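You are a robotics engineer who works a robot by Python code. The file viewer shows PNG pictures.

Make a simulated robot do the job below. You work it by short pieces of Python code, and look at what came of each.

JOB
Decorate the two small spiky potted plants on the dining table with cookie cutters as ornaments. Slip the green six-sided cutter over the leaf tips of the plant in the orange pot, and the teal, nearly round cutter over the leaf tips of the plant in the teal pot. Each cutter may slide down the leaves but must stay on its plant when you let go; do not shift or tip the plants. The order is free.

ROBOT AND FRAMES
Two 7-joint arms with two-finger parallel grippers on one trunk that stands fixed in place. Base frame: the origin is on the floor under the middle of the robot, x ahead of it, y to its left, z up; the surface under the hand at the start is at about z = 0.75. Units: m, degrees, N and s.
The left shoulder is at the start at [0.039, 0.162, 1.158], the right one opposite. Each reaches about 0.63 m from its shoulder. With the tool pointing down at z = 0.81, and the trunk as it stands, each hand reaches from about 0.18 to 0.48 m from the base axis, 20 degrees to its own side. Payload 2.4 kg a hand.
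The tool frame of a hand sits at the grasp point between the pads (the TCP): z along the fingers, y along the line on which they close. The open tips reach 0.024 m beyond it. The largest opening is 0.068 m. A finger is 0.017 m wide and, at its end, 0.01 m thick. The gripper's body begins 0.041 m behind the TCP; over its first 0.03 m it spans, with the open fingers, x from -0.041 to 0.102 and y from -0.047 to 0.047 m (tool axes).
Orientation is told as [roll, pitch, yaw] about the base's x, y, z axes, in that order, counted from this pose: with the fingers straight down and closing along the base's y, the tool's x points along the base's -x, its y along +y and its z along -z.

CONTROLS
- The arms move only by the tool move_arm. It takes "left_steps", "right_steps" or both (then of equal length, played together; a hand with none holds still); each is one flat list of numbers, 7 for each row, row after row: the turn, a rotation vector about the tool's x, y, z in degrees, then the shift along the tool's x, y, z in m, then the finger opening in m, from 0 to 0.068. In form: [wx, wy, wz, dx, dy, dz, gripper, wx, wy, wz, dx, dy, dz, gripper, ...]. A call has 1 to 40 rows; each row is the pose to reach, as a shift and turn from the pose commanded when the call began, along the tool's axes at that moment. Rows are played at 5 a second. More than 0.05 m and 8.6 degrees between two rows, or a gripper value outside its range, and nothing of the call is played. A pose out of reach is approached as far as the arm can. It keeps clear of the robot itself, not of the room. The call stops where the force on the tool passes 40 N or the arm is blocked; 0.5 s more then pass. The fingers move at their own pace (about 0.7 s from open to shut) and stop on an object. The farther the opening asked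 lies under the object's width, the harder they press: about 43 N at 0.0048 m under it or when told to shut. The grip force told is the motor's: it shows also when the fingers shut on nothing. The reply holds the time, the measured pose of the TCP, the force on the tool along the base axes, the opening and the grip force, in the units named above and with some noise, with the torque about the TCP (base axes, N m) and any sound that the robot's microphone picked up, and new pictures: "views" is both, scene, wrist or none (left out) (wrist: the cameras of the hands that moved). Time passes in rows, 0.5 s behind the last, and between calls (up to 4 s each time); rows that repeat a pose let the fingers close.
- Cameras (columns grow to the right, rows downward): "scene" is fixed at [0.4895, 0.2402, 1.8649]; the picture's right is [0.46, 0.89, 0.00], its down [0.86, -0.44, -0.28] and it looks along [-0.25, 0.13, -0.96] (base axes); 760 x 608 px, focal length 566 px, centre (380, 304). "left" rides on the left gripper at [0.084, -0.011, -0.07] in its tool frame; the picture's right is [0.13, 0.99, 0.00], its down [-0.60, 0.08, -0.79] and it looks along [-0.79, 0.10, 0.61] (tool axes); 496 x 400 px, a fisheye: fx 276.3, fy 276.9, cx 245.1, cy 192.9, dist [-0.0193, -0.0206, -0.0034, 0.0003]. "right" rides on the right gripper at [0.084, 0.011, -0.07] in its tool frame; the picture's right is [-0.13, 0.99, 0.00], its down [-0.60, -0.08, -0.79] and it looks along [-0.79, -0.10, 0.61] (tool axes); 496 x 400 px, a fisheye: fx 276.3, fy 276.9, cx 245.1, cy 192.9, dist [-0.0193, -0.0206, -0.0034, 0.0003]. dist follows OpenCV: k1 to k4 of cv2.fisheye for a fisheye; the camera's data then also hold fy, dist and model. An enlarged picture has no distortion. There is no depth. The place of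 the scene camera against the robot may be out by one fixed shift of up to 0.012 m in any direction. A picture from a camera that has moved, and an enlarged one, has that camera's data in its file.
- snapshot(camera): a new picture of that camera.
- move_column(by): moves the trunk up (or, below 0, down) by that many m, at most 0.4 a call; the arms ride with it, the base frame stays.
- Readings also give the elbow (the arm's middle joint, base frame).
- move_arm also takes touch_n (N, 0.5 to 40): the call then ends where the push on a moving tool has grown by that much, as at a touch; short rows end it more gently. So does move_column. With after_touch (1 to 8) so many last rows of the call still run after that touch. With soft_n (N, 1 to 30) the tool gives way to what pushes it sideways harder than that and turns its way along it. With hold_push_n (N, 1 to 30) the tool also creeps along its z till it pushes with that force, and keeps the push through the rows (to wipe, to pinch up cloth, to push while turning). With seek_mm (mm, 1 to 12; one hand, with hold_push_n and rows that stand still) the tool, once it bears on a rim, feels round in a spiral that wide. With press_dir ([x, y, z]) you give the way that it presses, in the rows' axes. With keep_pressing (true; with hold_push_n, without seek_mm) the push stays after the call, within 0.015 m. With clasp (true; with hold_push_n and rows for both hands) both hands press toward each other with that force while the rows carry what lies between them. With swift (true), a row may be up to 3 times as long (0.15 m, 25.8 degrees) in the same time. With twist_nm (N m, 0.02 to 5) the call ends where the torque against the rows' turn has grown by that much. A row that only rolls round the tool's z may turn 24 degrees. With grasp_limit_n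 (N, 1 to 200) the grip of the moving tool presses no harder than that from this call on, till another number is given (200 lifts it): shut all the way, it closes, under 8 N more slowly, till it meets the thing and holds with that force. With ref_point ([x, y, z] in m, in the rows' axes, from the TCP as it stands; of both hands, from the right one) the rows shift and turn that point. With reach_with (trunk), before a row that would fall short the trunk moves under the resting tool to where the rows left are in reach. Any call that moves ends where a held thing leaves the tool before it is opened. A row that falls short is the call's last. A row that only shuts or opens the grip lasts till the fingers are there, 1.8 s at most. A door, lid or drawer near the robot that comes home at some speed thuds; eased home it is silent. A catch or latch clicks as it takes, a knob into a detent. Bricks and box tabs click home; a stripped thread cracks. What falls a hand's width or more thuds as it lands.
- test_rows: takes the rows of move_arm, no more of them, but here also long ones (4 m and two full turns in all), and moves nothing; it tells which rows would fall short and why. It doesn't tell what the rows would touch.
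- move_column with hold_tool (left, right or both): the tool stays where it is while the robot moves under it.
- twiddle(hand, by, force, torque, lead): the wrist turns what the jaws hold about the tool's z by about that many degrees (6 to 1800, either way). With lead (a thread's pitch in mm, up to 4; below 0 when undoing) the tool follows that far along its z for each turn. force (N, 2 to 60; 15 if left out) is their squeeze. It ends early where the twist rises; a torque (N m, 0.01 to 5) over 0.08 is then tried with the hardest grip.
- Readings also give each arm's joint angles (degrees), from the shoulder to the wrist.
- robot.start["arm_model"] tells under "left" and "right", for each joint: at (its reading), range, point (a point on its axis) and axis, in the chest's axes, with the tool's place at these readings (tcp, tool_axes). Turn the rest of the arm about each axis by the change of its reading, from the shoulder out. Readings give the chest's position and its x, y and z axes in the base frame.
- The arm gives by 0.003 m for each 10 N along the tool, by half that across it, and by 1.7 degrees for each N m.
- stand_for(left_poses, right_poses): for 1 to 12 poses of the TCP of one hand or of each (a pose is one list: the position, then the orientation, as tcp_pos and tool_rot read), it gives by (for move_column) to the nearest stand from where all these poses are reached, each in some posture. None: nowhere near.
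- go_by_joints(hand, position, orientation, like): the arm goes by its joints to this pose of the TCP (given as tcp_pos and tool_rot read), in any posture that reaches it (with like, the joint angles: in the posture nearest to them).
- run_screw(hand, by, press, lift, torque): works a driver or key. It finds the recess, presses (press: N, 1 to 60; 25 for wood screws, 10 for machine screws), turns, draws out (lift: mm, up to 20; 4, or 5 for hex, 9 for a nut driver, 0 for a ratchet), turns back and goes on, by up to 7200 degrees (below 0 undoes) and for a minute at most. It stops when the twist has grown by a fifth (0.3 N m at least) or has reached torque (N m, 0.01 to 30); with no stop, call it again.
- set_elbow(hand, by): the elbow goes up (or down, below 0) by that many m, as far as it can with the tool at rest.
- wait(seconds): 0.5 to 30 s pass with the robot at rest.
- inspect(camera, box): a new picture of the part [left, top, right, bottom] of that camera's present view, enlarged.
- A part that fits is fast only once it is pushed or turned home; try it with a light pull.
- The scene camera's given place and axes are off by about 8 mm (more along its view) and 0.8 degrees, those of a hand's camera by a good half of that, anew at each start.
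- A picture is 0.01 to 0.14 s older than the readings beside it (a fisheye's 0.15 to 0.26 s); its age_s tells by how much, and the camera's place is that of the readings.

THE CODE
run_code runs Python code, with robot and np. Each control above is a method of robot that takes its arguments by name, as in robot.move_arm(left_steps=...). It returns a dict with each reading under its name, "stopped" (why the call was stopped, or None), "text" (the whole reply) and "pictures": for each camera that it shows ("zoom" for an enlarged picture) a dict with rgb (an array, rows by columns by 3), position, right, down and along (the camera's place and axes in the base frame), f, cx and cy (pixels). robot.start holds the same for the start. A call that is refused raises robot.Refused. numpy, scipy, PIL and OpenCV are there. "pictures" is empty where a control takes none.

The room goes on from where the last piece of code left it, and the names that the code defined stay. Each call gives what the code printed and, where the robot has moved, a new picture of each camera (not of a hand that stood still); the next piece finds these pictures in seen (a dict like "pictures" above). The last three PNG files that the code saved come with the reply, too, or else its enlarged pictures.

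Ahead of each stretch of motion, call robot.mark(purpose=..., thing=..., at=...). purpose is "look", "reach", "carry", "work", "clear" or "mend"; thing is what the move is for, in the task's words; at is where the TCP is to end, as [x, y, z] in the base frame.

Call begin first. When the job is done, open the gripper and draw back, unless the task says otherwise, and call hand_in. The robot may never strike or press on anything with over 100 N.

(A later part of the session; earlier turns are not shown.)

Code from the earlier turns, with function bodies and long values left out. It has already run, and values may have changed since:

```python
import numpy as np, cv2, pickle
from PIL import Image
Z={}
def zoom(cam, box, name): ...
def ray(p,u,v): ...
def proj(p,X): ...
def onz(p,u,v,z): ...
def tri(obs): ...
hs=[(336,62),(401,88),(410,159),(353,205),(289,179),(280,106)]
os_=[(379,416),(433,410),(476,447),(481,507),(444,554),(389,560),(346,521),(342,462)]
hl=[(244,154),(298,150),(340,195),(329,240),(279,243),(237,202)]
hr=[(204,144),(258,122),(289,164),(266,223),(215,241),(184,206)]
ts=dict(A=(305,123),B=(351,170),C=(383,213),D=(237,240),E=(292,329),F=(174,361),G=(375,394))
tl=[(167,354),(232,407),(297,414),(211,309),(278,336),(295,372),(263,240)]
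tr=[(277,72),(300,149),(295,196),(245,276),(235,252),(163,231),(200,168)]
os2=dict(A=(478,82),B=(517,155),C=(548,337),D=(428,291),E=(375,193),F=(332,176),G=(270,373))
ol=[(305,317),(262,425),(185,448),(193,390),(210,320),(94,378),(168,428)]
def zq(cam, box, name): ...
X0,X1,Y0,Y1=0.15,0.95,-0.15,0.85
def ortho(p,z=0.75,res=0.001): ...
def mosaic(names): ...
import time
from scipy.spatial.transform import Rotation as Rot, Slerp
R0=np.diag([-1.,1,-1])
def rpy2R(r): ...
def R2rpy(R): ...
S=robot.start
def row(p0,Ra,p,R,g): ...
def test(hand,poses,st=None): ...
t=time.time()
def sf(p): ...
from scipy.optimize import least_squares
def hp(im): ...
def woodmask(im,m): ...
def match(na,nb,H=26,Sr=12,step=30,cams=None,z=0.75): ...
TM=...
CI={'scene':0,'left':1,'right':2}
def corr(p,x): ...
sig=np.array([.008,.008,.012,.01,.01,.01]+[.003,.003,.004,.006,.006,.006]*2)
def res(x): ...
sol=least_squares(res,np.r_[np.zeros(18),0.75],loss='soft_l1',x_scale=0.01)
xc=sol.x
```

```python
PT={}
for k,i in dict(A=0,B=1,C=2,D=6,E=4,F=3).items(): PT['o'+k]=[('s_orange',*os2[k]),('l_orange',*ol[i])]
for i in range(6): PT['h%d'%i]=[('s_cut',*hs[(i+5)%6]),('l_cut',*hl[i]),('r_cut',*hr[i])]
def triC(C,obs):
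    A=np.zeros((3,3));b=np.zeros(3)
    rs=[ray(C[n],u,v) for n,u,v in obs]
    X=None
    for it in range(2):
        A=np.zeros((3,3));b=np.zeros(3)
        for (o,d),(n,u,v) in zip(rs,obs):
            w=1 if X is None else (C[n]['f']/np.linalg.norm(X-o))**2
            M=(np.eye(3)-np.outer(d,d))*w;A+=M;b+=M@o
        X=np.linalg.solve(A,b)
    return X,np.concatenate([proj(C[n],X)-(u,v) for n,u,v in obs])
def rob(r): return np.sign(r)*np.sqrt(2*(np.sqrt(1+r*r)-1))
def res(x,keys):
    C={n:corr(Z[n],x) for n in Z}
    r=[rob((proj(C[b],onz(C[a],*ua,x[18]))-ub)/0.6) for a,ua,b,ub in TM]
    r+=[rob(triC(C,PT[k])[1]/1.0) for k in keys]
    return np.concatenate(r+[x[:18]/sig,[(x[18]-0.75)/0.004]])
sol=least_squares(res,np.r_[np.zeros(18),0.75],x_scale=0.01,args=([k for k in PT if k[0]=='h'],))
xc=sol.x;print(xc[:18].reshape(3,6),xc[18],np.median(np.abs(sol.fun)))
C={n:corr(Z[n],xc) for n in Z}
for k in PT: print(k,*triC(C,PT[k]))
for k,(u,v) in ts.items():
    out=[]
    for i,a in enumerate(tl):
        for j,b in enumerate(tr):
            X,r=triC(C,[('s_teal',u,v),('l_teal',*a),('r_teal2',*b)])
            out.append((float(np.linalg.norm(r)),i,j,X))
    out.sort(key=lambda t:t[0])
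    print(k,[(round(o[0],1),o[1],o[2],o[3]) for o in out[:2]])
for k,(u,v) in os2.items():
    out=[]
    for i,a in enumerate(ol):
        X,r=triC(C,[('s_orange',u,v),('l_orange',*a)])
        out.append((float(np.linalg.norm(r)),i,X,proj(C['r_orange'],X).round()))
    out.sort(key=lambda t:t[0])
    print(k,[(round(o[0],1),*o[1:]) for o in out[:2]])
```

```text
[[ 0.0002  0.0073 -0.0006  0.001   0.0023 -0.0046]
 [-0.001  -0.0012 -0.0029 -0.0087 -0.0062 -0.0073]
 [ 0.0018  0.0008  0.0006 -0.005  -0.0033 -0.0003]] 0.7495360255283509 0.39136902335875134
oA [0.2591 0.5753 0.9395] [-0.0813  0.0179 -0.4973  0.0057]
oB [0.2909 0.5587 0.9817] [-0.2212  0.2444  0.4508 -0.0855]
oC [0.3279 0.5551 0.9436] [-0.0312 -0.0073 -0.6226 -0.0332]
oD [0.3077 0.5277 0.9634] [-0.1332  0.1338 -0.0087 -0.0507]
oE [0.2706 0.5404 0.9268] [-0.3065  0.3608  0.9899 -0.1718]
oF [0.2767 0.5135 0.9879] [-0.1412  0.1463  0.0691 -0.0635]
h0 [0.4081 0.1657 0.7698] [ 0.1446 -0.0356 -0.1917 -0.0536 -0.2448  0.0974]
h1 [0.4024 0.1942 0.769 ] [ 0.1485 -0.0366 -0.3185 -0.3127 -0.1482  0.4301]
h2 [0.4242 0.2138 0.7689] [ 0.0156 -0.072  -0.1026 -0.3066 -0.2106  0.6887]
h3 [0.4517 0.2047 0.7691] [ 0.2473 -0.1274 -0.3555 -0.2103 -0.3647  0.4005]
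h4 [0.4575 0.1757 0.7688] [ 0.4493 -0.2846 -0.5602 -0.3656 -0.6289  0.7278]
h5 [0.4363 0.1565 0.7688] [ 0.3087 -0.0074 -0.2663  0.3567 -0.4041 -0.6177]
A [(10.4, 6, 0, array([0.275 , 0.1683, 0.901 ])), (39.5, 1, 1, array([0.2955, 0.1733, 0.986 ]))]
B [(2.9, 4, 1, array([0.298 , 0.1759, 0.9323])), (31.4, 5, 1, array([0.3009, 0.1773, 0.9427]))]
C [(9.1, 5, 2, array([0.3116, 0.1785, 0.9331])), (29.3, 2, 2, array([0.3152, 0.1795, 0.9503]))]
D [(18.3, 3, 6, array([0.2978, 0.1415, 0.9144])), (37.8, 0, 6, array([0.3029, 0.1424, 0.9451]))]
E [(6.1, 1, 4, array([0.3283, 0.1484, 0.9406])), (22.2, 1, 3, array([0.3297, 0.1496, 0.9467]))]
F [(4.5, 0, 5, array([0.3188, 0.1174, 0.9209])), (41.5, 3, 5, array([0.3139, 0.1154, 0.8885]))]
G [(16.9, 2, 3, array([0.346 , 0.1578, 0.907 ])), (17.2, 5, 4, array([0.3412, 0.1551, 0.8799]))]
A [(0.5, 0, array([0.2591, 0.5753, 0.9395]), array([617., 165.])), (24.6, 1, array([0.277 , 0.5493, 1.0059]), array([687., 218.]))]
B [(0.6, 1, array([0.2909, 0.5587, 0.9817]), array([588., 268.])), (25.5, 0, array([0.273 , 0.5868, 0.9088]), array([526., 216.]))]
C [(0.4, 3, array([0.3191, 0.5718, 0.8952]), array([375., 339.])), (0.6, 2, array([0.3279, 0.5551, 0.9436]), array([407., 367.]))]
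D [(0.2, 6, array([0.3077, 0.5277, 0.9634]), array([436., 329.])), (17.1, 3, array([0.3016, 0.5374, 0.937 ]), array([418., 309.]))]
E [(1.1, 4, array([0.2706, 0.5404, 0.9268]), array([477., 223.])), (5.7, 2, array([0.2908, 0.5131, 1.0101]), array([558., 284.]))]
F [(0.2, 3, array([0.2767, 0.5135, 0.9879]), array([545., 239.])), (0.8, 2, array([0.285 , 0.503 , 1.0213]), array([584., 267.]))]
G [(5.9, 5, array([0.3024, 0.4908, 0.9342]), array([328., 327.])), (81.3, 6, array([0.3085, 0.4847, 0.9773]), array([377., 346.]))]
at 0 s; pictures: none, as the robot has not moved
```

```python
def bright(im,g=0.5): return (255*(im/255.)**g).astype(np.uint8)
def crop(n,box,s=3,g=0.5,im=None):
    im=bright(Z[n]['rgb'],g) if im is None else im
    c=cv2.resize(im[box[1]:box[3],box[0]:box[2]],None,fx=s,fy=s,interpolation=cv2.INTER_CUBIC)
    for u in range((box[0]//20+1)*20,box[2],20):
        x=int((u-box[0]+.5)*s);cv2.line(c,(x,0),(x,8),(255,255,255),1);cv2.putText(c,str(u),(x-12,20),0,0.35,(255,255,255),1)
    for v in range((box[1]//20+1)*20,box[3],20):
        y=int((v-box[1]+.5)*s);cv2.line(c,(0,y),(8,y),(255,255,255),1);cv2.putText(c,str(v),(10,y+4),0,0.35,(255,255,255),1)
    return c
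def save(n,*ims):
    h=max(i.shape[0] for i in ims)
    Image.fromarray(np.hstack([np.pad(i,((0,h-i.shape[0]),(0,4),(0,0))) for i in ims])).save(n+'.png')
save('a',crop('l_teal',(150,160,410,430)),crop('r_teal2',(120,20,320,290)))
save('b',crop('l_orange',(50,170,320,460),2.7),crop('s_orange',(180,70,560,540),1.7))
```

```text
at 0 s; pictures: a.png, b.png
```

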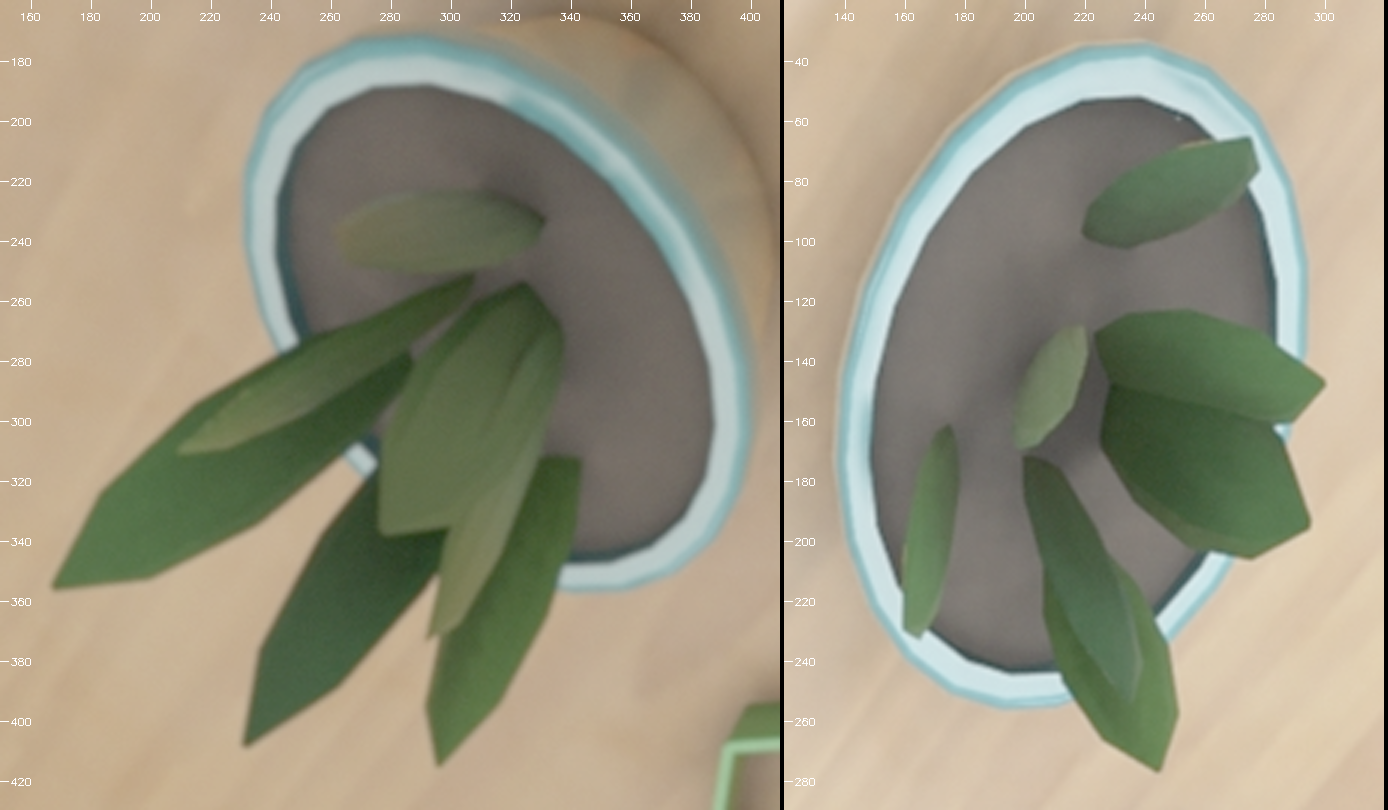

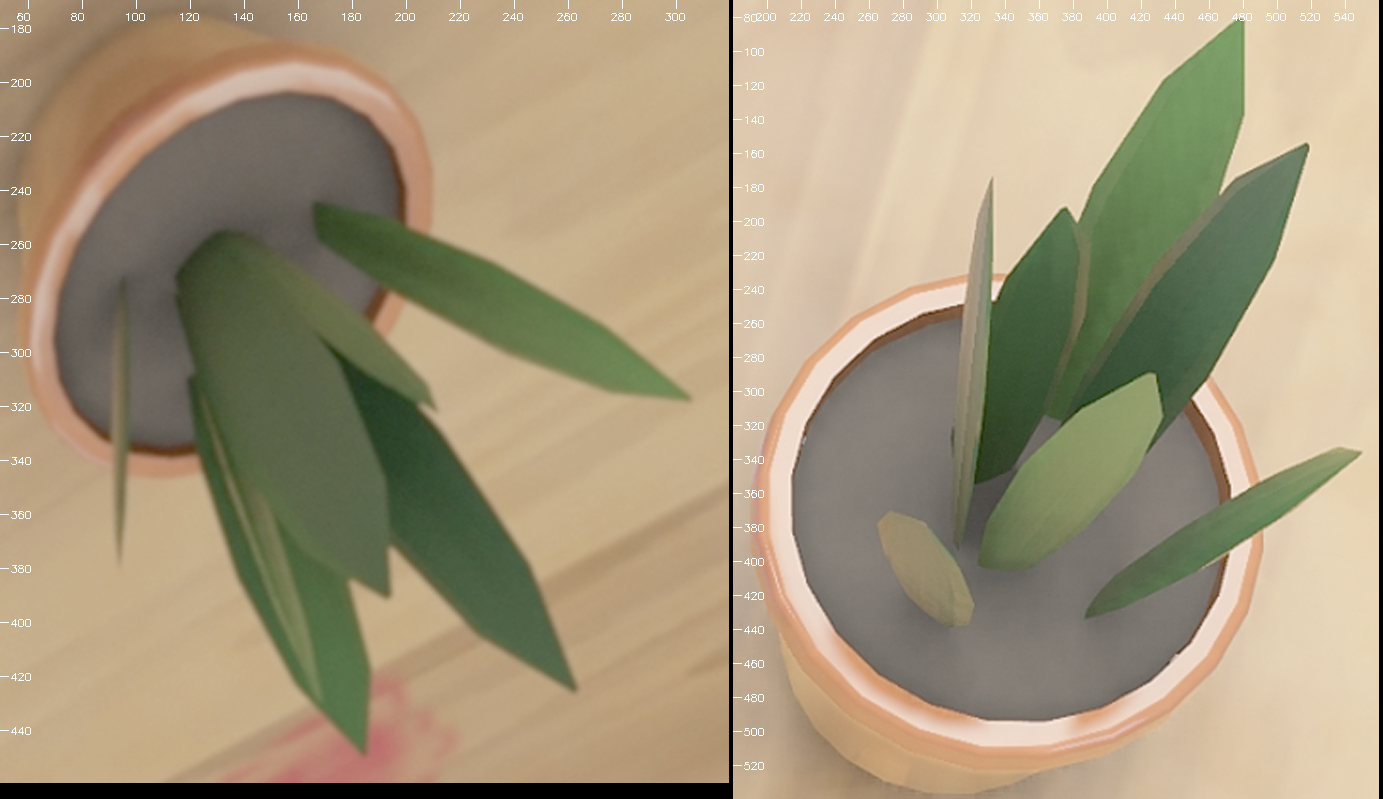

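```python
from scipy import ndimage as ndi
def greenmask(n):
    im=Z[n]['rgb'].astype(np.float32);im=cv2.GaussianBlur(im,(0,0),0.8)
    r,g,b=im[...,0],im[...,1],im[...,2]
    m=((g+1)/(r+1)>0.96)&((g+1)/(b+1)>1.25)&(g<135)
    m=ndi.binary_closing(m,iterations=1);m=ndi.binary_opening(m,iterations=1)
    return m
ims=[]
for n in ['s_teal','l_teal','r_teal2','s_orange','l_orange','r_orange']:
    m=greenmask(n);im=bright(Z[n]['rgb']).copy();im[m^ndi.binary_erosion(m)]=(255,0,0);ims.append(im)
save('a',*ims[:3]);save('b',*ims[3:])
# bases
for nm,ob in dict(tA=[('s_teal',358,225),('l_teal',328,235),('r_teal2',222,96)],tF=[('s_teal',316,365),('l_teal',285,280),('r_teal2',174,164)],tG=[('s_teal',405,372),('l_teal',338,312)],oG=[('s_orange',311,432),('l_orange',96,278)],oC=[('s_orange',390,430),('l_orange',123,308)],oA=[('s_orange',372,314),('l_orange',168,248)]).items():
    print(nm,*triC(C,ob))
```

```text
tA [0.2895 0.1641 0.8225] [ 0.7145  1.1728 -6.7121 -8.1205  6.0529  2.3265]
tF [0.3171 0.1375 0.8168] [-1.4944 -0.9581  3.0647 -3.5736 -0.0126 14.3003]
tG [0.3304 0.1588 0.8174] [ 1.2084  0.1377 -4.1612 -2.3984]
oG [0.298  0.5253 0.8118] [-0.6906  0.675   2.7593 -0.0903]
oC [0.3092 0.5434 0.8212] [ 0.1691 -0.167  -1.5132 -0.0346]
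oA [0.2757 0.5574 0.8159] [-0.2386  0.2609  0.6431 -0.1505]
at 0 s; pictures: a.png, b.png
```

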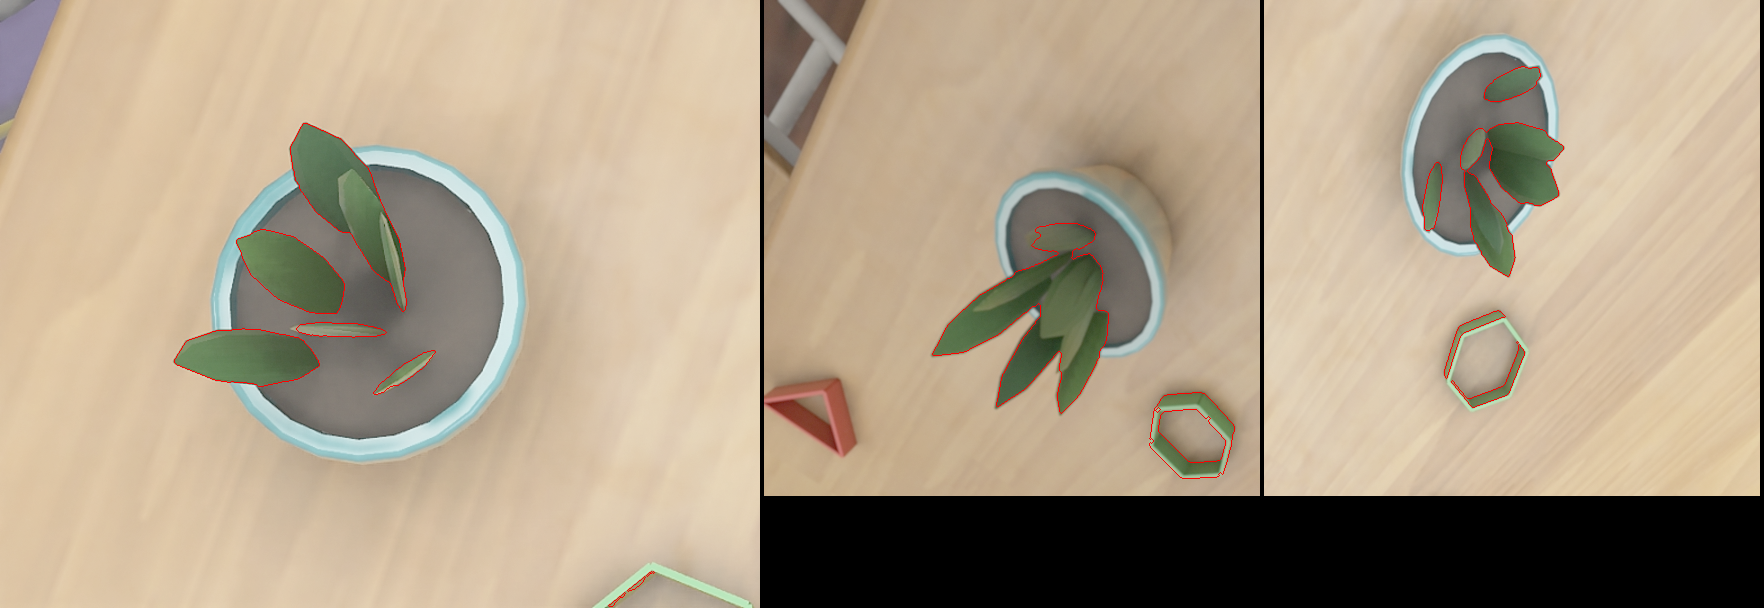

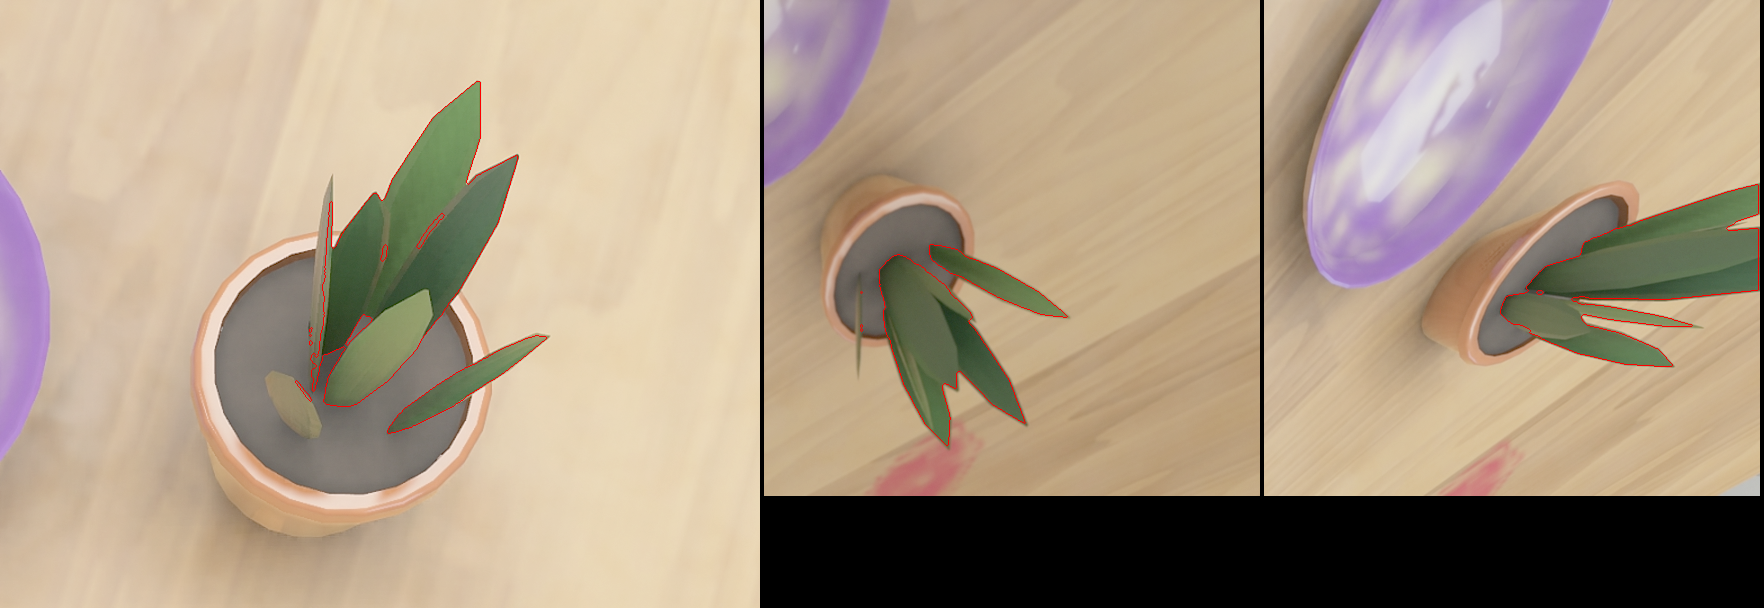

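```python
def greenmask(n,thr=0.88):
    im=Z[n]['rgb'].astype(np.float32);im=cv2.GaussianBlur(im,(0,0),0.8)
    r,g,b=im[...,0],im[...,1],im[...,2]
    m=((g+1)/(r+1)>thr)&((g+1)/(b+1)>1.28)&(g<135)
    m=ndi.binary_closing(m,iterations=1);m=ndi.binary_opening(m,iterations=1)
    return m
MK={}
for n,box,thr in [('s_teal',(150,100,460,420),.92),('l_teal',(150,200,360,430),.94),('r_teal2',(150,50,320,290),.94),('s_orange',(250,70,560,450),.86),('l_orange',(80,230,320,460),.92),('r_orange',(220,150,496,380),.92)]:
    m=greenmask(n,thr);k=np.zeros_like(m);k[box[1]:box[3],box[0]:box[2]]=1;MK[n]=m&k
NS=6
def leafverts(l,ns=NS,nsl=8,th=0.0018):
    b,t,tw,w=l[:3],l[3:6],l[6],l[7]
    a=t-b;L=np.linalg.norm(a);a=a/L
    e=np.array([np.cos(tw),np.sin(tw),0]);e=e-a*(e@a);e/=np.linalg.norm(e);n=np.cross(a,e)
    ph=np.linspace(0,np.pi,ns+1)[1:-1,None,None];ps=np.linspace(0,2*np.pi,nsl,endpoint=False)[None,:,None]
    V=(b+t)/2+np.cos(ph)*a*L/2+np.sin(ph)*(np.cos(ps)*e*w+np.sin(ps)*n*th)
    return np.vstack([V.reshape(-1,3),b,t])
def hull(uv):
    i=cv2.convexHull(uv.astype(np.float32),returnPoints=False)[:,0];return uv[i]
def sdpoly(P,Q):
    A=P;B=np.roll(P,-1,0);E=B-A
    D=Q[:,None]-A[None];t=np.clip((D*E).sum(-1)/((E*E).sum(-1)+1e-18),0,1)
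    d=np.linalg.norm(D-t[...,None]*E,axis=-1).min(1)
    cr=E[:,0]*D[...,1]-E[:,1]*D[...,0]
    return np.where((cr>=0).all(1)|(cr<=0).all(1),-d,d)
def prep(n,valid=None):
    m=MK[n];sd=ndi.distance_transform_edt(~m)-ndi.distance_transform_edt(m)
    e=m^ndi.binary_erosion(m,border_value=1)
    if valid is not None: e&=valid; sd=np.where(valid,sd,0)
    Q=np.argwhere(e)[:,::-1].astype(float);Q=Q[np.random.RandomState(0).permutation(len(Q))[:300]]
    return sd,Q
PR={n:prep(n) for n in MK}
def leafterms(l,views):
    V=leafverts(l);out=[]
    for n in views:
        sd,Q=PR[n];uv=proj(C[n],V)
        o=ndi.map_coordinates(sd,[uv[:,1],uv[:,0]],order=1,cval=0)
        out.append((sdpoly(hull(uv),Q),np.maximum(o,0)*(V[:,2]>0.815)))
    return out
def fitplant(L0,views,tipsig):
    cache={}
    def f(x):
        L=x.reshape(-1,8);T=[]
        for l in L:
            k=l.tobytes()
            if k not in cache: cache[k]=leafterms(l,views)
            T.append(cache[k])
        r=[]
        for i in range(len(views)):
            r.append(rob(np.min([t[i][0] for t in T],0)));r+=[rob(t[i][1]) for t in T]
        r+=[(L[:,2]-0.812)/0.002,(L[:,7]-0.011)/0.001,((L[:,3:6]-L0[:,3:6])/tipsig[:,None]).ravel(),((L[:,:2]-L0[:,:2])/0.004).ravel()]
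        if len(cache)>3000: cache.clear()
        return np.concatenate(r)
    x=L0.copy()
    for it in range(3):
        for i in range(len(x)):
            c=[]
            for tw in list(np.radians(np.arange(0,180,10)))+[x[i,6]]:
                y=x.copy();y[i,6]=tw;c.append(((f(y.ravel())**2).sum(),tw))
            x[i,6]=min(c)[1]
        s=least_squares(f,x.ravel(),x_scale=np.tile([.001]*6+[.1,.001],len(x)),max_nfev=25)
        x=s.x.reshape(-1,8);print(s.cost)
    return x
def overlay(n,L):
    im=bright(Z[n]['rgb']).copy()
    for l in L: cv2.polylines(im,[(hull(proj(C[n],leafverts(l)))*16).astype(np.int32)],True,(255,0,0),1,cv2.LINE_AA,4)
    return im
tb=dict(A=(358,225),B=(395,275),C=(400,290),D=(337,303),E=(375,333),F=(316,365),G=(410,368))
tt=dict(A=[0.275,0.1683,0.901],B=[0.298,0.1759,0.9323],C=[0.3116,0.1785,0.9331],D=[0.2978,0.1415,0.9144],E=[0.3283,0.1484,0.9406],F=[0.3188,0.1174,0.9209],G=[0.346,0.161,0.909])
Lt=np.array([np.r_[onz(C['s_teal'],*tb[k],0.812),tt[k],0,0.011] for k in 'ABCDEFG'])
ob=dict(A=(372,314),B=(370,340),C=(390,430),D=(330,400),E=(330,350),F=(314,380),G=(311,432))
ot={k:triC(C,PT['o'+k])[0] for k in 'ABCDEF'};ot['G']=[0.3024,0.4908,0.9342]
Lo=np.array([np.r_[onz(C['s_orange'],*ob[k],0.812),ot[k],0,0.011] for k in 'ABCDEFG'])
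t=time.time()
Lt=fitplant(Lt,['s_teal','l_teal','r_teal2'],np.full(7,0.003))
Lo=fitplant(Lo,['s_orange','l_orange','r_orange'],np.array([.0003]*6+[.003]))
print(time.time()-t);print(Lt);print(Lo)
save('a',*[overlay(n,Lt) for n in ['s_teal','l_teal','r_teal2']]);save('b',*[overlay(n,Lo) for n in ['s_orange','l_orange','r_orange']])
```

```text
415.0636426141843
414.04217825784883
414.04217663159415
987.2620562139351
987.2620241413289
987.2619883549041
4.863456964492798
[[0.2906 0.1636 0.818  0.2758 0.1681 0.8989 1.303  0.0094]
 [0.3054 0.1644 0.815  0.298  0.1759 0.9303 0.6006 0.0089]
 [0.3118 0.1657 0.8168 0.3136 0.1772 0.9267 2.9032 0.0089]
 [0.3049 0.152  0.8168 0.2981 0.1425 0.915  2.4956 0.0082]
 [0.3162 0.1552 0.8142 0.3282 0.15   0.9377 1.1458 0.0074]
 [0.3139 0.1393 0.8141 0.3186 0.1175 0.9171 0.181  0.0088]
 [0.3291 0.1611 0.8161 0.345  0.1629 0.9058 1.7253 0.0092]]
[[ 0.2757  0.5523  0.8178  0.2592  0.575   0.9389  0.7161  0.0089]
 [ 0.2899  0.5491  0.8081  0.2911  0.5583  0.9808 -0.0425  0.0086]
 [ 0.3064  0.5457  0.8129  0.3274  0.5547  0.9429  2.0064  0.0092]
 [ 0.2941  0.5369  0.8073  0.3072  0.527   0.9631  1.1685  0.0102]
 [ 0.281   0.5401  0.8166  0.271   0.5397  0.9268  1.4108  0.0091]
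 [ 0.2866  0.5323  0.8104  0.277   0.5134  0.9871  2.5861  0.0076]
 [ 0.3006  0.5255  0.8171  0.297   0.5027  0.9004  0.3386  0.0052]]
at 0 s; pictures: a.png, b.png
```

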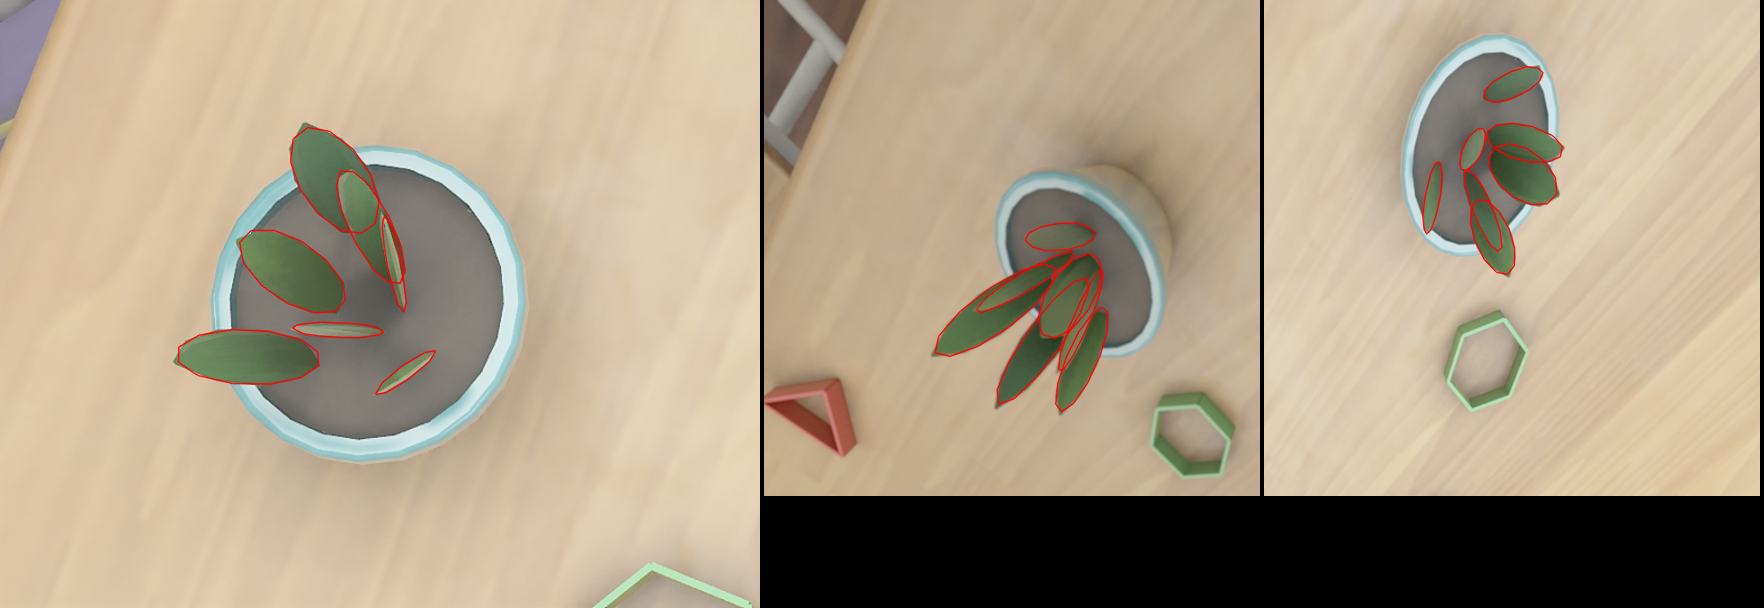

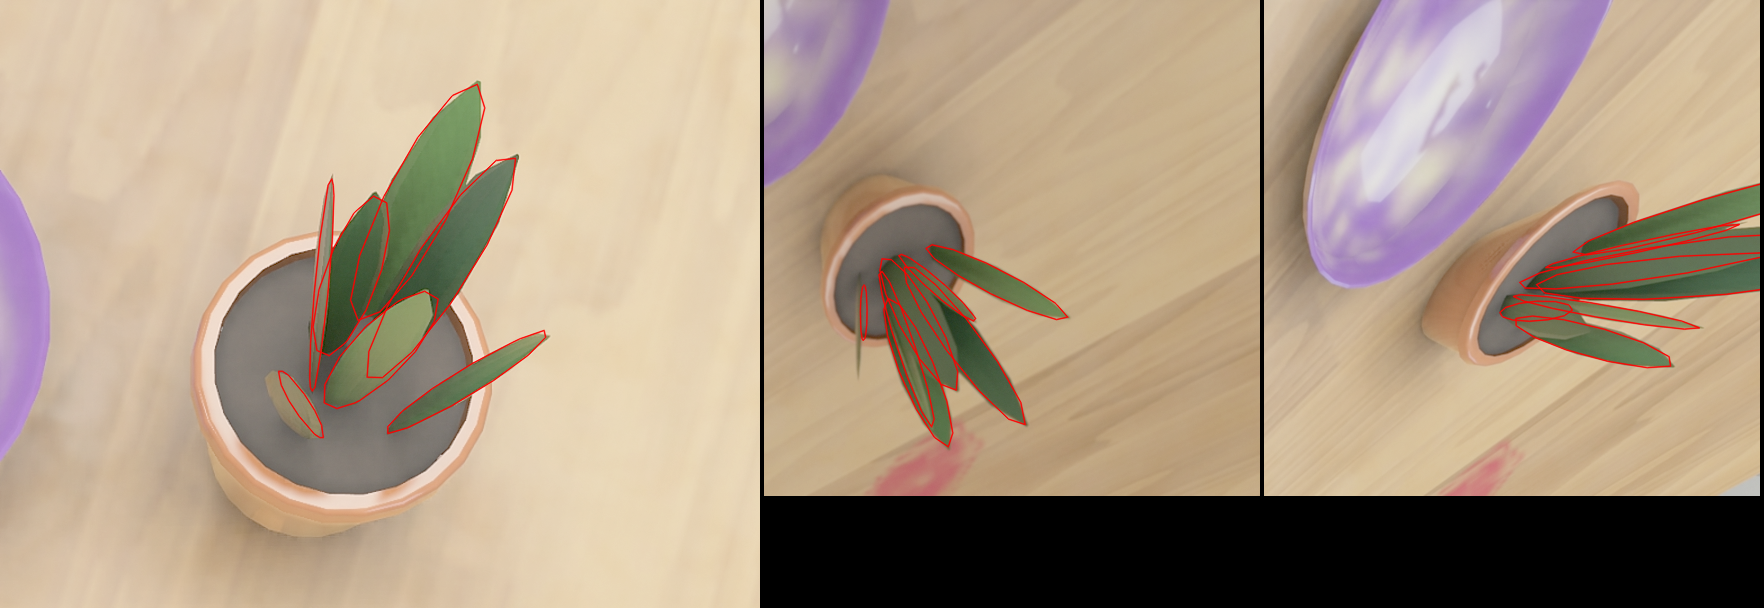

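```python
def addpoly(n,P):
    m=MK[n].astype(np.uint8);cv2.fillPoly(m,[np.array(P,np.int32)],1);MK[n]=m>0;PR[n]=prep(n)
addpoly('s_orange',[(265,378),(273,371),(293,376),(312,398),(321,425),(319,436),(311,438),(299,435),(281,417),(268,395)])
addpoly('s_orange',[(332,175),(333,205),(331,260),(322,352),(314,392),(310,375),(310,320),(316,245),(324,195)])
addpoly('l_orange',[(96,272),(98,290),(98,325),(96,362),(94,379),(92,360),(91,325),(92,290)])
Lo[6]=np.r_[0.2985,0.524,0.815,0.3024,0.4908,0.9342,0.75,0.009]
for ns in (4,5):
    leafverts.__defaults__=(ns,8,0.0018)
    a=fitplant(Lt,['s_teal','l_teal','r_teal2'],np.full(7,0.003))
    b=fitplant(Lo,['s_orange','l_orange','r_orange'],np.full(7,0.001))
    print(ns);print(a);print(b)
Lt,Lo=a,b
def ell(l,nt=60,nsl=12):
    return leafverts(l,nt,nsl)
def section(l,z):
    b,t,tw,w=l[:3],l[3:6],l[6],l[7]
    s=(z-b[2])/(t[2]-b[2])
    if s>=1 or s<=0: return None
    c=b+s*(t-b);k=np.sqrt(1-(2*s-1)**2);ps=np.linspace(0,2*np.pi,16,endpoint=False)[:,None]
    return c[:2]+k*(np.cos(ps)*w*np.array([np.cos(tw),np.sin(tw)])+np.sin(ps)*.002*np.array([-np.sin(tw),np.cos(tw)]))
def secplot(L,c,zs,extra=None):
    ims=[]
    for z in zs:
        im=np.full((330,330,3),255,np.uint8)
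        T=lambda P:((np.array(P)[...,:2]-c)*[3000,-3000]+165).astype(np.int32)
        for k,l in zip('ABCDEFG',L):
            P=section(l,z)
            if P is not None: cv2.fillPoly(im,[T(P)],(0,120,0));cv2.putText(im,k,tuple(int(a) for a in T(P.mean(0))+6),0,0.4,(0,0,0))
        cv2.putText(im,'%.3f'%z,(5,15),0,0.5,(0,0,0))
        if extra is None: cv2.circle(im,(165,165),75,(200,200,255),1)
        else:
            for P in extra(z): cv2.polylines(im,[T(P)],True,(0,0,255),1)
        ims.append(im)
    return ims
save('a',*secplot(Lo,[0.291,0.539],[0.975,0.955,0.935,0.915,0.89]))
save('b',*secplot(Lt,[0.310,0.158],[0.925,0.91,0.895,0.88,0.86]))
```

```text
377.53202920278017
377.5320263345099
377.5320236833159
460.71372220096333
460.7136704053247
460.7136704053247
4
[[0.2908 0.1633 0.8171 0.2755 0.1683 0.9    1.2951 0.0096]
 [0.3054 0.1643 0.815  0.2979 0.176  0.9307 0.5955 0.0092]
 [0.3117 0.1657 0.8152 0.3138 0.1774 0.9283 2.8774 0.0091]
 [0.3049 0.1521 0.8158 0.298  0.1424 0.9165 2.5004 0.0084]
 [0.3161 0.1552 0.8134 0.3284 0.1499 0.9394 1.1443 0.0076]
 [0.3137 0.1399 0.8115 0.3187 0.1171 0.9193 0.1811 0.009 ]
 [0.3289 0.161  0.8142 0.3451 0.163  0.9075 1.7438 0.0094]]
[[ 0.2766  0.5526  0.8138  0.259   0.5753  0.9396  0.7427  0.0096]
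 [ 0.2897  0.5478  0.8112  0.2909  0.5586  0.981  -0.0283  0.0091]
 [ 0.3064  0.5457  0.8131  0.3275  0.5551  0.9427  2.0117  0.0095]
 [ 0.2948  0.5371  0.8085  0.3067  0.5257  0.9626  1.1723  0.0105]
 [ 0.2814  0.5401  0.8136  0.2707  0.5389  0.9272  1.4477  0.0087]
 [ 0.287   0.5318  0.8099  0.2767  0.5136  0.9873  2.6945  0.0094]
 [ 0.2958  0.521   0.815   0.3052  0.4956  0.931   0.4099  0.0099]]
373.1187631847957
373.11872928241604
373.11872928241604
515.981673339802
515.9816554753988
515.9816504939064
5
[[0.2906 0.1634 0.8179 0.2757 0.1683 0.8992 1.2956 0.0095]
 [0.3055 0.1643 0.815  0.2981 0.1759 0.9296 0.5901 0.0091]
 [0.3111 0.1657 0.8153 0.3138 0.1771 0.9266 2.9093 0.0093]
 [0.305  0.1521 0.8164 0.298  0.1425 0.9152 2.5004 0.0083]
 [0.3161 0.1552 0.8136 0.3282 0.1499 0.9381 1.1345 0.0074]
 [0.3138 0.1395 0.8135 0.3186 0.1174 0.9176 0.1792 0.0089]
 [0.3288 0.161  0.8145 0.3451 0.1629 0.9062 1.7256 0.0092]]
[[ 0.2765  0.5531  0.8143  0.2592  0.5751  0.9387  0.7604  0.0096]
 [ 0.2898  0.5484  0.8072  0.2911  0.5585  0.9801 -0.035   0.0088]
 [ 0.306   0.5464  0.8108  0.3274  0.5548  0.942   2.0007  0.0096]
 [ 0.2943  0.5373  0.8066  0.3068  0.5262  0.962   1.1648  0.0102]
 [ 0.281   0.5402  0.8158  0.2712  0.5388  0.927   1.445   0.0093]
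 [ 0.287   0.5319  0.8096  0.2767  0.5136  0.9871  2.7228  0.0078]
 [ 0.2968  0.5217  0.815   0.3044  0.4951  0.9308  0.4978  0.009 ]]
at 0 s; pictures: a.png, b.png
```

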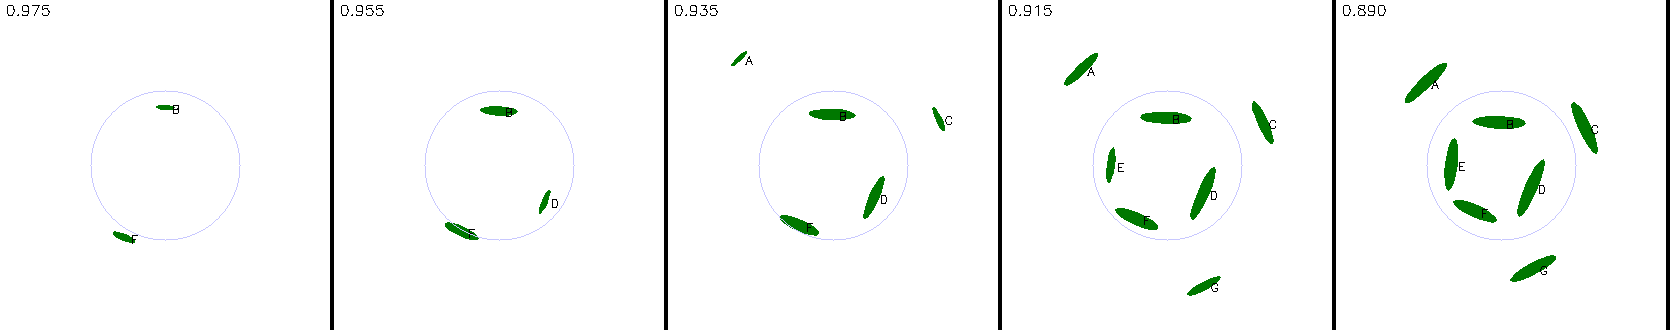

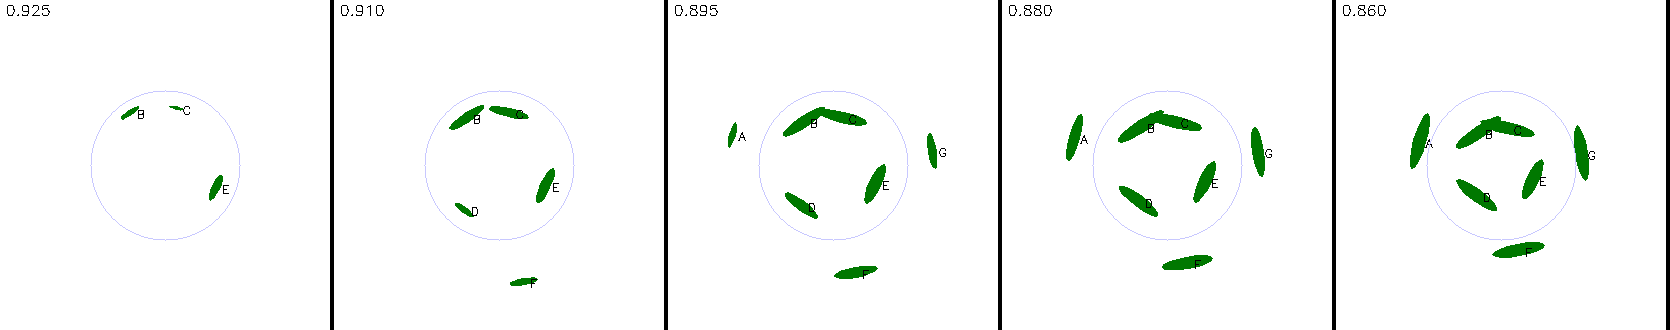

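```python
leafverts.__defaults__=(4,8,0.0018)
Lt=fitplant(Lt,['s_teal','l_teal','r_teal2'],np.full(7,0.003))
Lo=fitplant(Lo,['s_orange','l_orange','r_orange'],np.full(7,0.001))
AM=S['arm_model']
def rodr(a,t):
    K=np.array([[0,-a[2],a[1]],[a[2],0,-a[0]],[-a[1],a[0],0]]);return np.eye(3)+np.sin(t)*K+(1-np.cos(t))*K@K
def fk(q,ch,hand='left'):
    m=AM[hand];R=ch[1].copy();t=ch[0].copy();P=[];A=[]
    for i in range(7):
        a=np.array(m['axis'][i]);a=a/np.linalg.norm(a);p=np.array(m['point'][i])
        P.append(R@p+t);A.append(R@a)
        Ri=rodr(a,np.radians(q[i]-m['at'][i]))
        t=t+R@(p-Ri@p);R=R@Ri
    return R@np.array(m['tcp'])+t,R@np.array(m['tool_axes']).T,np.array(P),np.array(A)
def chest(st): return np.array(st['chest position']),np.array(st['chest axes']).T
def chest_by(by):
    dx=np.interp(by,[-.35,-.3,-.2,-.1,0,.1],[.07,.056,.033,.014,0,-.009])
    return np.array([0.0234+dx,0.0026,1.1592+by]),rodr([0,1,0],np.arcsin((0.0234+dx)/0.295))
print(fk(S['left_joint angles'],chest(S))[:2])
LIM=np.array(AM['left']['range'])
def ik(p,R,ch,q0,hand='left',it=60,fix=None):
    q=np.array(q0,float)
    for k in range(it):
        pp,RR,P,A=fk(q,ch,hand)
        e=np.r_[p-pp,0.2*Rot.from_matrix(R@RR.T).as_rotvec()]
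        if np.linalg.norm(e)<2e-5: break
        J=np.vstack([np.cross(A,pp-P).T,0.2*A.T])
        if fix is not None: J[:,fix]=0
        dq=np.degrees(J.T@np.linalg.solve(J@J.T+1e-4*np.eye(6),e))
        dq*=min(1,20/np.abs(dq).max())
        q=q+dq
    return q,np.linalg.norm(e)
def toolR(phi,tau,over=True):
    # wrist lies toward azimuth phi, tool tilted by tau from vertical
    f,t=np.radians([phi,tau]);h=np.array([np.cos(f),np.sin(f),0]);up=np.array([0,0,1.])
    z=-(h*np.sin(t)+up*np.cos(t));x=h*np.cos(t)-up*np.sin(t)
    if over: x=-x
    return np.stack([x,np.cross(z,x),z],1)
def wrap(q): return (np.array(q)+180)%360-180
def postures(p,R,ch):
    out=[]
    for j3 in range(-140,141,20):
        for q0 in ([60,30,j3,60,100,-70,0],[60,30,j3,60,-60,70,0],[10,110,j3,60,100,-70,0],[10,110,j3,60,-60,70,0]):
            q,e=ik(p,R,ch,q0,fix=2);q=wrap(q)
            if e>1e-3: continue
            for qq in (q,wrap(q*[1,1,1,1,1,-1,1]+[0,0,0,0,180,0,180])):
                if (qq>LIM[:,0]).all() and (qq<LIM[:,1]).all() and not any(np.abs(qq-o).max()<1 for o in out): out.append(qq)
    return out
oc=np.array([onz(C['s_cut'],u,v,0.7693) for u,v in os_]);print(oc.mean(0),np.linalg.norm(oc-oc.mean(0),axis=1),np.degrees(np.arctan2(*(oc-oc.mean(0))[:,1::-1].T))%45)
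hc=np.array([onz(C['s_cut'],u,v,0.7693) for u,v in hs]);print(hc.mean(0),np.linalg.norm(hc-hc.mean(0),axis=1),np.degrees(np.arctan2(*(hc-hc.mean(0))[:,1::-1].T))%60)
ch=chest_by(-0.13)
for nm,c,phi,tau in [('G1',[.430,.185,.762],101.6,35),('P1',[.29,.537,.96],192,35),('P1',[.29,.537,.96],252,35),('G2',[.565,.149,.762],157.7,35),('P2',[.31,.158,.91],135,35)]:
    R=toolR(phi,tau);p=np.array(c)-0.015*R[:,2]
    print(nm,phi)
    for q in postures(p,R,ch):
        e=fk(q,ch)[2][3]
        if e[2]>0.95: print('  ',q.round(),e.round(3))
```

```text
375.57692294755356
375.57687902848664
375.57687486664446
433.8180547006647
433.8180547006647
433.8180547006647
(array([0.2296, 0.3456, 1.202 ]), array([[-1.0001,  0.0003,  0.0031],
       [ 0.0003,  1.    ,  0.0022],
       [-0.0031,  0.0022, -1.    ]]))
[0.5651 0.1497 0.7693] [0.029  0.0293 0.0294 0.0293 0.0292 0.0294 0.0292 0.0292] [0.5868 1.485  1.6102 1.2866 0.4684 1.3986 1.0145 1.443 ]
[0.4301 0.185  0.7693] [0.0291 0.0294 0.0292 0.0291 0.0293 0.0293] [41.671  41.378  42.0776 40.9951 42.302  41.4213]
G1 101.6
   [ 109.   47. -140.   78.  157.  -41.   89.] [0.234 0.327 1.041]
   [ 109.   47. -140.   78.  -23.   41.  -91.] [0.234 0.327 1.041]
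   [  98.   53. -120.   78.  137.  -47.  100.] [0.22  0.34  1.015]
   [  98.   53. -120.   78.  -43.   47.  -80.] [0.22  0.34  1.015]
   [  86.   56. -100.   78.  123.  -53.  107.] [0.21  0.345 0.991]
   [  86.   56. -100.   78.  -57.   53.  -73.] [0.21  0.345 0.991]
   [ 73.  56. -80.  78. 112. -60. 111.] [0.202 0.345 0.966]
   [ 73.  56. -80.  78. -68.  60. -69.] [0.202 0.345 0.966]
   [ -63.  142.   20.   78.    5.   39. -110.] [0.252 0.301 1.067]
   [  86.  -18.  100.   78.  -59. -102.   39.] [0.288 0.111 0.973]
   [  86.  -18.  100.   78.  121.  102. -141.] [0.288 0.111 0.973]
   [ 98. -14. 120.  78. -76. -89.  33.] [0.297 0.126 1.015]
   [  98.  -14.  120.   78.  104.   89. -147.] [0.297 0.126 1.015]
   [109.  -5. 140.  78. -93. -75.  32.] [0.298 0.157 1.053]
   [ 109.   -5.  140.   78.   87.   75. -148.] [0.298 0.157 1.053]
P1 192
   [ 146.  106. -100.   80.   80.  -89.  165.] [0.036 0.399 0.996]
   [ 146.  106. -100.   80. -100.   89.  -15.] [0.036 0.399 0.996]
   [114. 106. -80.  80.  90. -80. 166.] [0.02  0.399 1.022]
   [114. 106. -80.  80. -90.  80. -14.] [0.02  0.399 1.022]
   [ 78. 110. -60.  80. 104. -68. 164.] [0.008 0.395 1.061]
   [ 78. 110. -60.  80. -76.  68. -16.] [0.008 0.395 1.061]
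   [  2. 139. -60.  80.  24.  43. -72.] [0.091 0.334 1.192]
   [   2.  139.  -60.   80. -156.  -43.  108.] [0.091 0.334 1.192]
   [   2.   70.   60.   80.   66. -101.  161.] [0.065 0.395 0.968]
   [   2.   70.   60.   80. -114.  101.  -19.] [0.065 0.395 0.968]
   [114.  29.  80.  80. -68. -99.  85.] [0.246 0.302 1.085]
   [114.  29.  80.  80. 112.  99. -95.] [0.246 0.302 1.085]
   [-34.  74.  80.  80.  80. -89. 165.] [0.036 0.399 0.996]
   [ -34.   74.   80.   80. -100.   89.  -15.] [0.036 0.399 0.996]
   [ 146.   29.  100.   81. -102.  -70.   82.] [0.194 0.302 1.169]
   [146.  29. 100.  81.  78.  70. -98.] [0.194 0.302 1.169]
   [-66.  74. 100.  80.  90. -80. 166.] [0.02  0.399 1.022]
   [-66.  74. 100.  80. -90.  80. -14.] [0.02  0.399 1.022]
P1 252
   [ 156.   99. -120.   95.   51. -101. -122.] [0.062 0.402 1.009]
   [ 156.   99. -120.   95. -129.  101.   58.] [0.062 0.402 1.009]
   [ 132.   98. -100.   95.   55.  -98. -120.] [0.057 0.402 1.021]
   [ 132.   98. -100.   95. -125.   98.   60.] [0.057 0.402 1.021]
   [ 109.   98.  -80.   95.   58.  -95. -118.] [0.052 0.402 1.031]
   [ 109.   98.  -80.   95. -122.   95.   62.] [0.052 0.402 1.031]
   [  85.   99.  -60.   95.   61.  -92. -116.] [0.048 0.402 1.044]
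   [  85.   99.  -60.   95. -119.   92.   64.] [0.048 0.402 1.044]
   [  58.  103.  -40.   95.   67.  -86. -113.] [0.043 0.398 1.068]
   [  58.  103.  -40.   95. -113.   86.   67.] [0.043 0.398 1.068]
   [   3.  143.  -40.   95.  114.  -36. -114.] [0.096 0.32  1.205]
   [  3. 143. -40.  95. -66.  36.  66.] [0.096 0.32  1.205]
   [   3.   77.   40.   95. -136.  107.   53.] [0.075 0.399 0.988]
   [   3.   77.   40.   95.   44. -107. -127.] [0.075 0.399 0.988]
   [ 85.  17.  60.  95. -60. -93. 154.] [0.279 0.252 0.988]
   [ 85.  17.  60.  95. 120.  93. -26.] [0.279 0.252 0.988]
   [ -24.   81.   60.   95. -129.  101.   58.] [0.062 0.402 1.009]
   [ -24.   81.   60.   95.   51. -101. -122.] [0.062 0.402 1.009]
   [108.   8.  80.  95. -82. -68. 145.] [0.288 0.221 1.074]
   [108.   8.  80.  95.  98.  68. -35.] [0.288 0.221 1.074]
   [ -48.   82.   80.   95.   55.  -98. -120.] [0.057 0.402 1.021]
   [ -48.   82.   80.   95. -125.   98.   60.] [0.057 0.402 1.021]
   [ 132.    8.  100.   95. -104.  -44.  146.] [0.256 0.22  1.153]
   [132.   8. 100.  95.  76.  44. -34.] [0.256 0.22  1.153]
   [156.  17. 120.  95.  26.  22.  -3.] [0.19  0.251 1.208]
G2 157.7
   [ 103.   23. -140.   58.  -55.   19.   -1.] [0.287 0.238 1.028]
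   [  96.   28. -120.   58.  100.  -28. -172.] [0.279 0.256 1.006]
   [  96.   28. -120.   58.  -80.   28.    8.] [0.279 0.256 1.006]
   [  87.   31. -100.   58.   85.  -37. -171.] [0.272 0.264 0.981]
   [  87.   31. -100.   58.  -95.   37.    9.] [0.272 0.264 0.981]
   [  78.   31.  -80.   58. -108.   45.    6.] [0.265 0.264 0.955]
   [ 96. -21. 120.  58. -66. -49. 101.] [0.29  0.097 1.005]
   [ 96. -21. 120.  58. 114.  49. -79.] [0.29  0.097 1.005]
   [103. -15. 140.  58. -80. -39.  97.] [0.295 0.116 1.029]
   [103. -15. 140.  58. 100.  39. -83.] [0.295 0.116 1.029]
P2 135
   [ 157.   87. -140.  144.   91.  -58. -167.] [0.092 0.4   1.044]
   [ 157.   87. -140.  144.  -89.   58.   13.] [0.092 0.4   1.044]
   [ 138.   88. -120.  144.   91.  -60. -167.] [0.093 0.4   1.039]
   [ 138.   88. -120.  144.  -89.   60.   13.] [0.093 0.4   1.039]
   [ 118.   88. -100.  144.   91.  -61. -167.] [0.093 0.4   1.035]
   [ 118.   88. -100.  144.  -89.   61.   13.] [0.093 0.4   1.035]
   [  98.   88.  -80.  144.   91.  -61. -167.] [0.094 0.4   1.033]
   [ 98.  88. -80. 144. -89.  61.  13.] [0.094 0.4   1.033]
   [  79.   88.  -60.  144.   91.  -62. -167.] [0.094 0.4   1.029]
   [ 79.  88. -60. 144. -89.  62.  13.] [0.094 0.4   1.029]
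   [  59.   87.  -40.  144.   90.  -64. -167.] [0.095 0.4   1.024]
   [ 59.  87. -40. 144. -90.  64.  13.] [0.095 0.4   1.024]
   [  40.   84.  -20.  144.   89.  -67. -167.] [0.097 0.399 1.013]
   [ 40.  84. -20. 144. -91.  67.  13.] [0.097 0.399 1.013]
   [  -4.   96.   20.  144.   92.  -55. -167.] [0.09  0.399 1.055]
   [ -4.  96.  20. 144. -88.  55.  13.] [0.09  0.399 1.055]
   [ -23.   93.   40.  144.   91.  -58. -167.] [0.092 0.4   1.044]
   [-23.  93.  40. 144. -89.  58.  13.] [0.092 0.4   1.044]
   [ -42.   92.   60.  144.   91.  -60. -167.] [0.093 0.4   1.039]
   [-42.  92.  60. 144. -89.  60.  13.] [0.093 0.4   1.039]
   [ -62.   92.   80.  144.   91.  -61. -167.] [0.093 0.4   1.035]
   [-62.  92.  80. 144. -89.  61.  13.] [0.093 0.4   1.035]
at 0 s; pictures: none, as the robot has not moved
```

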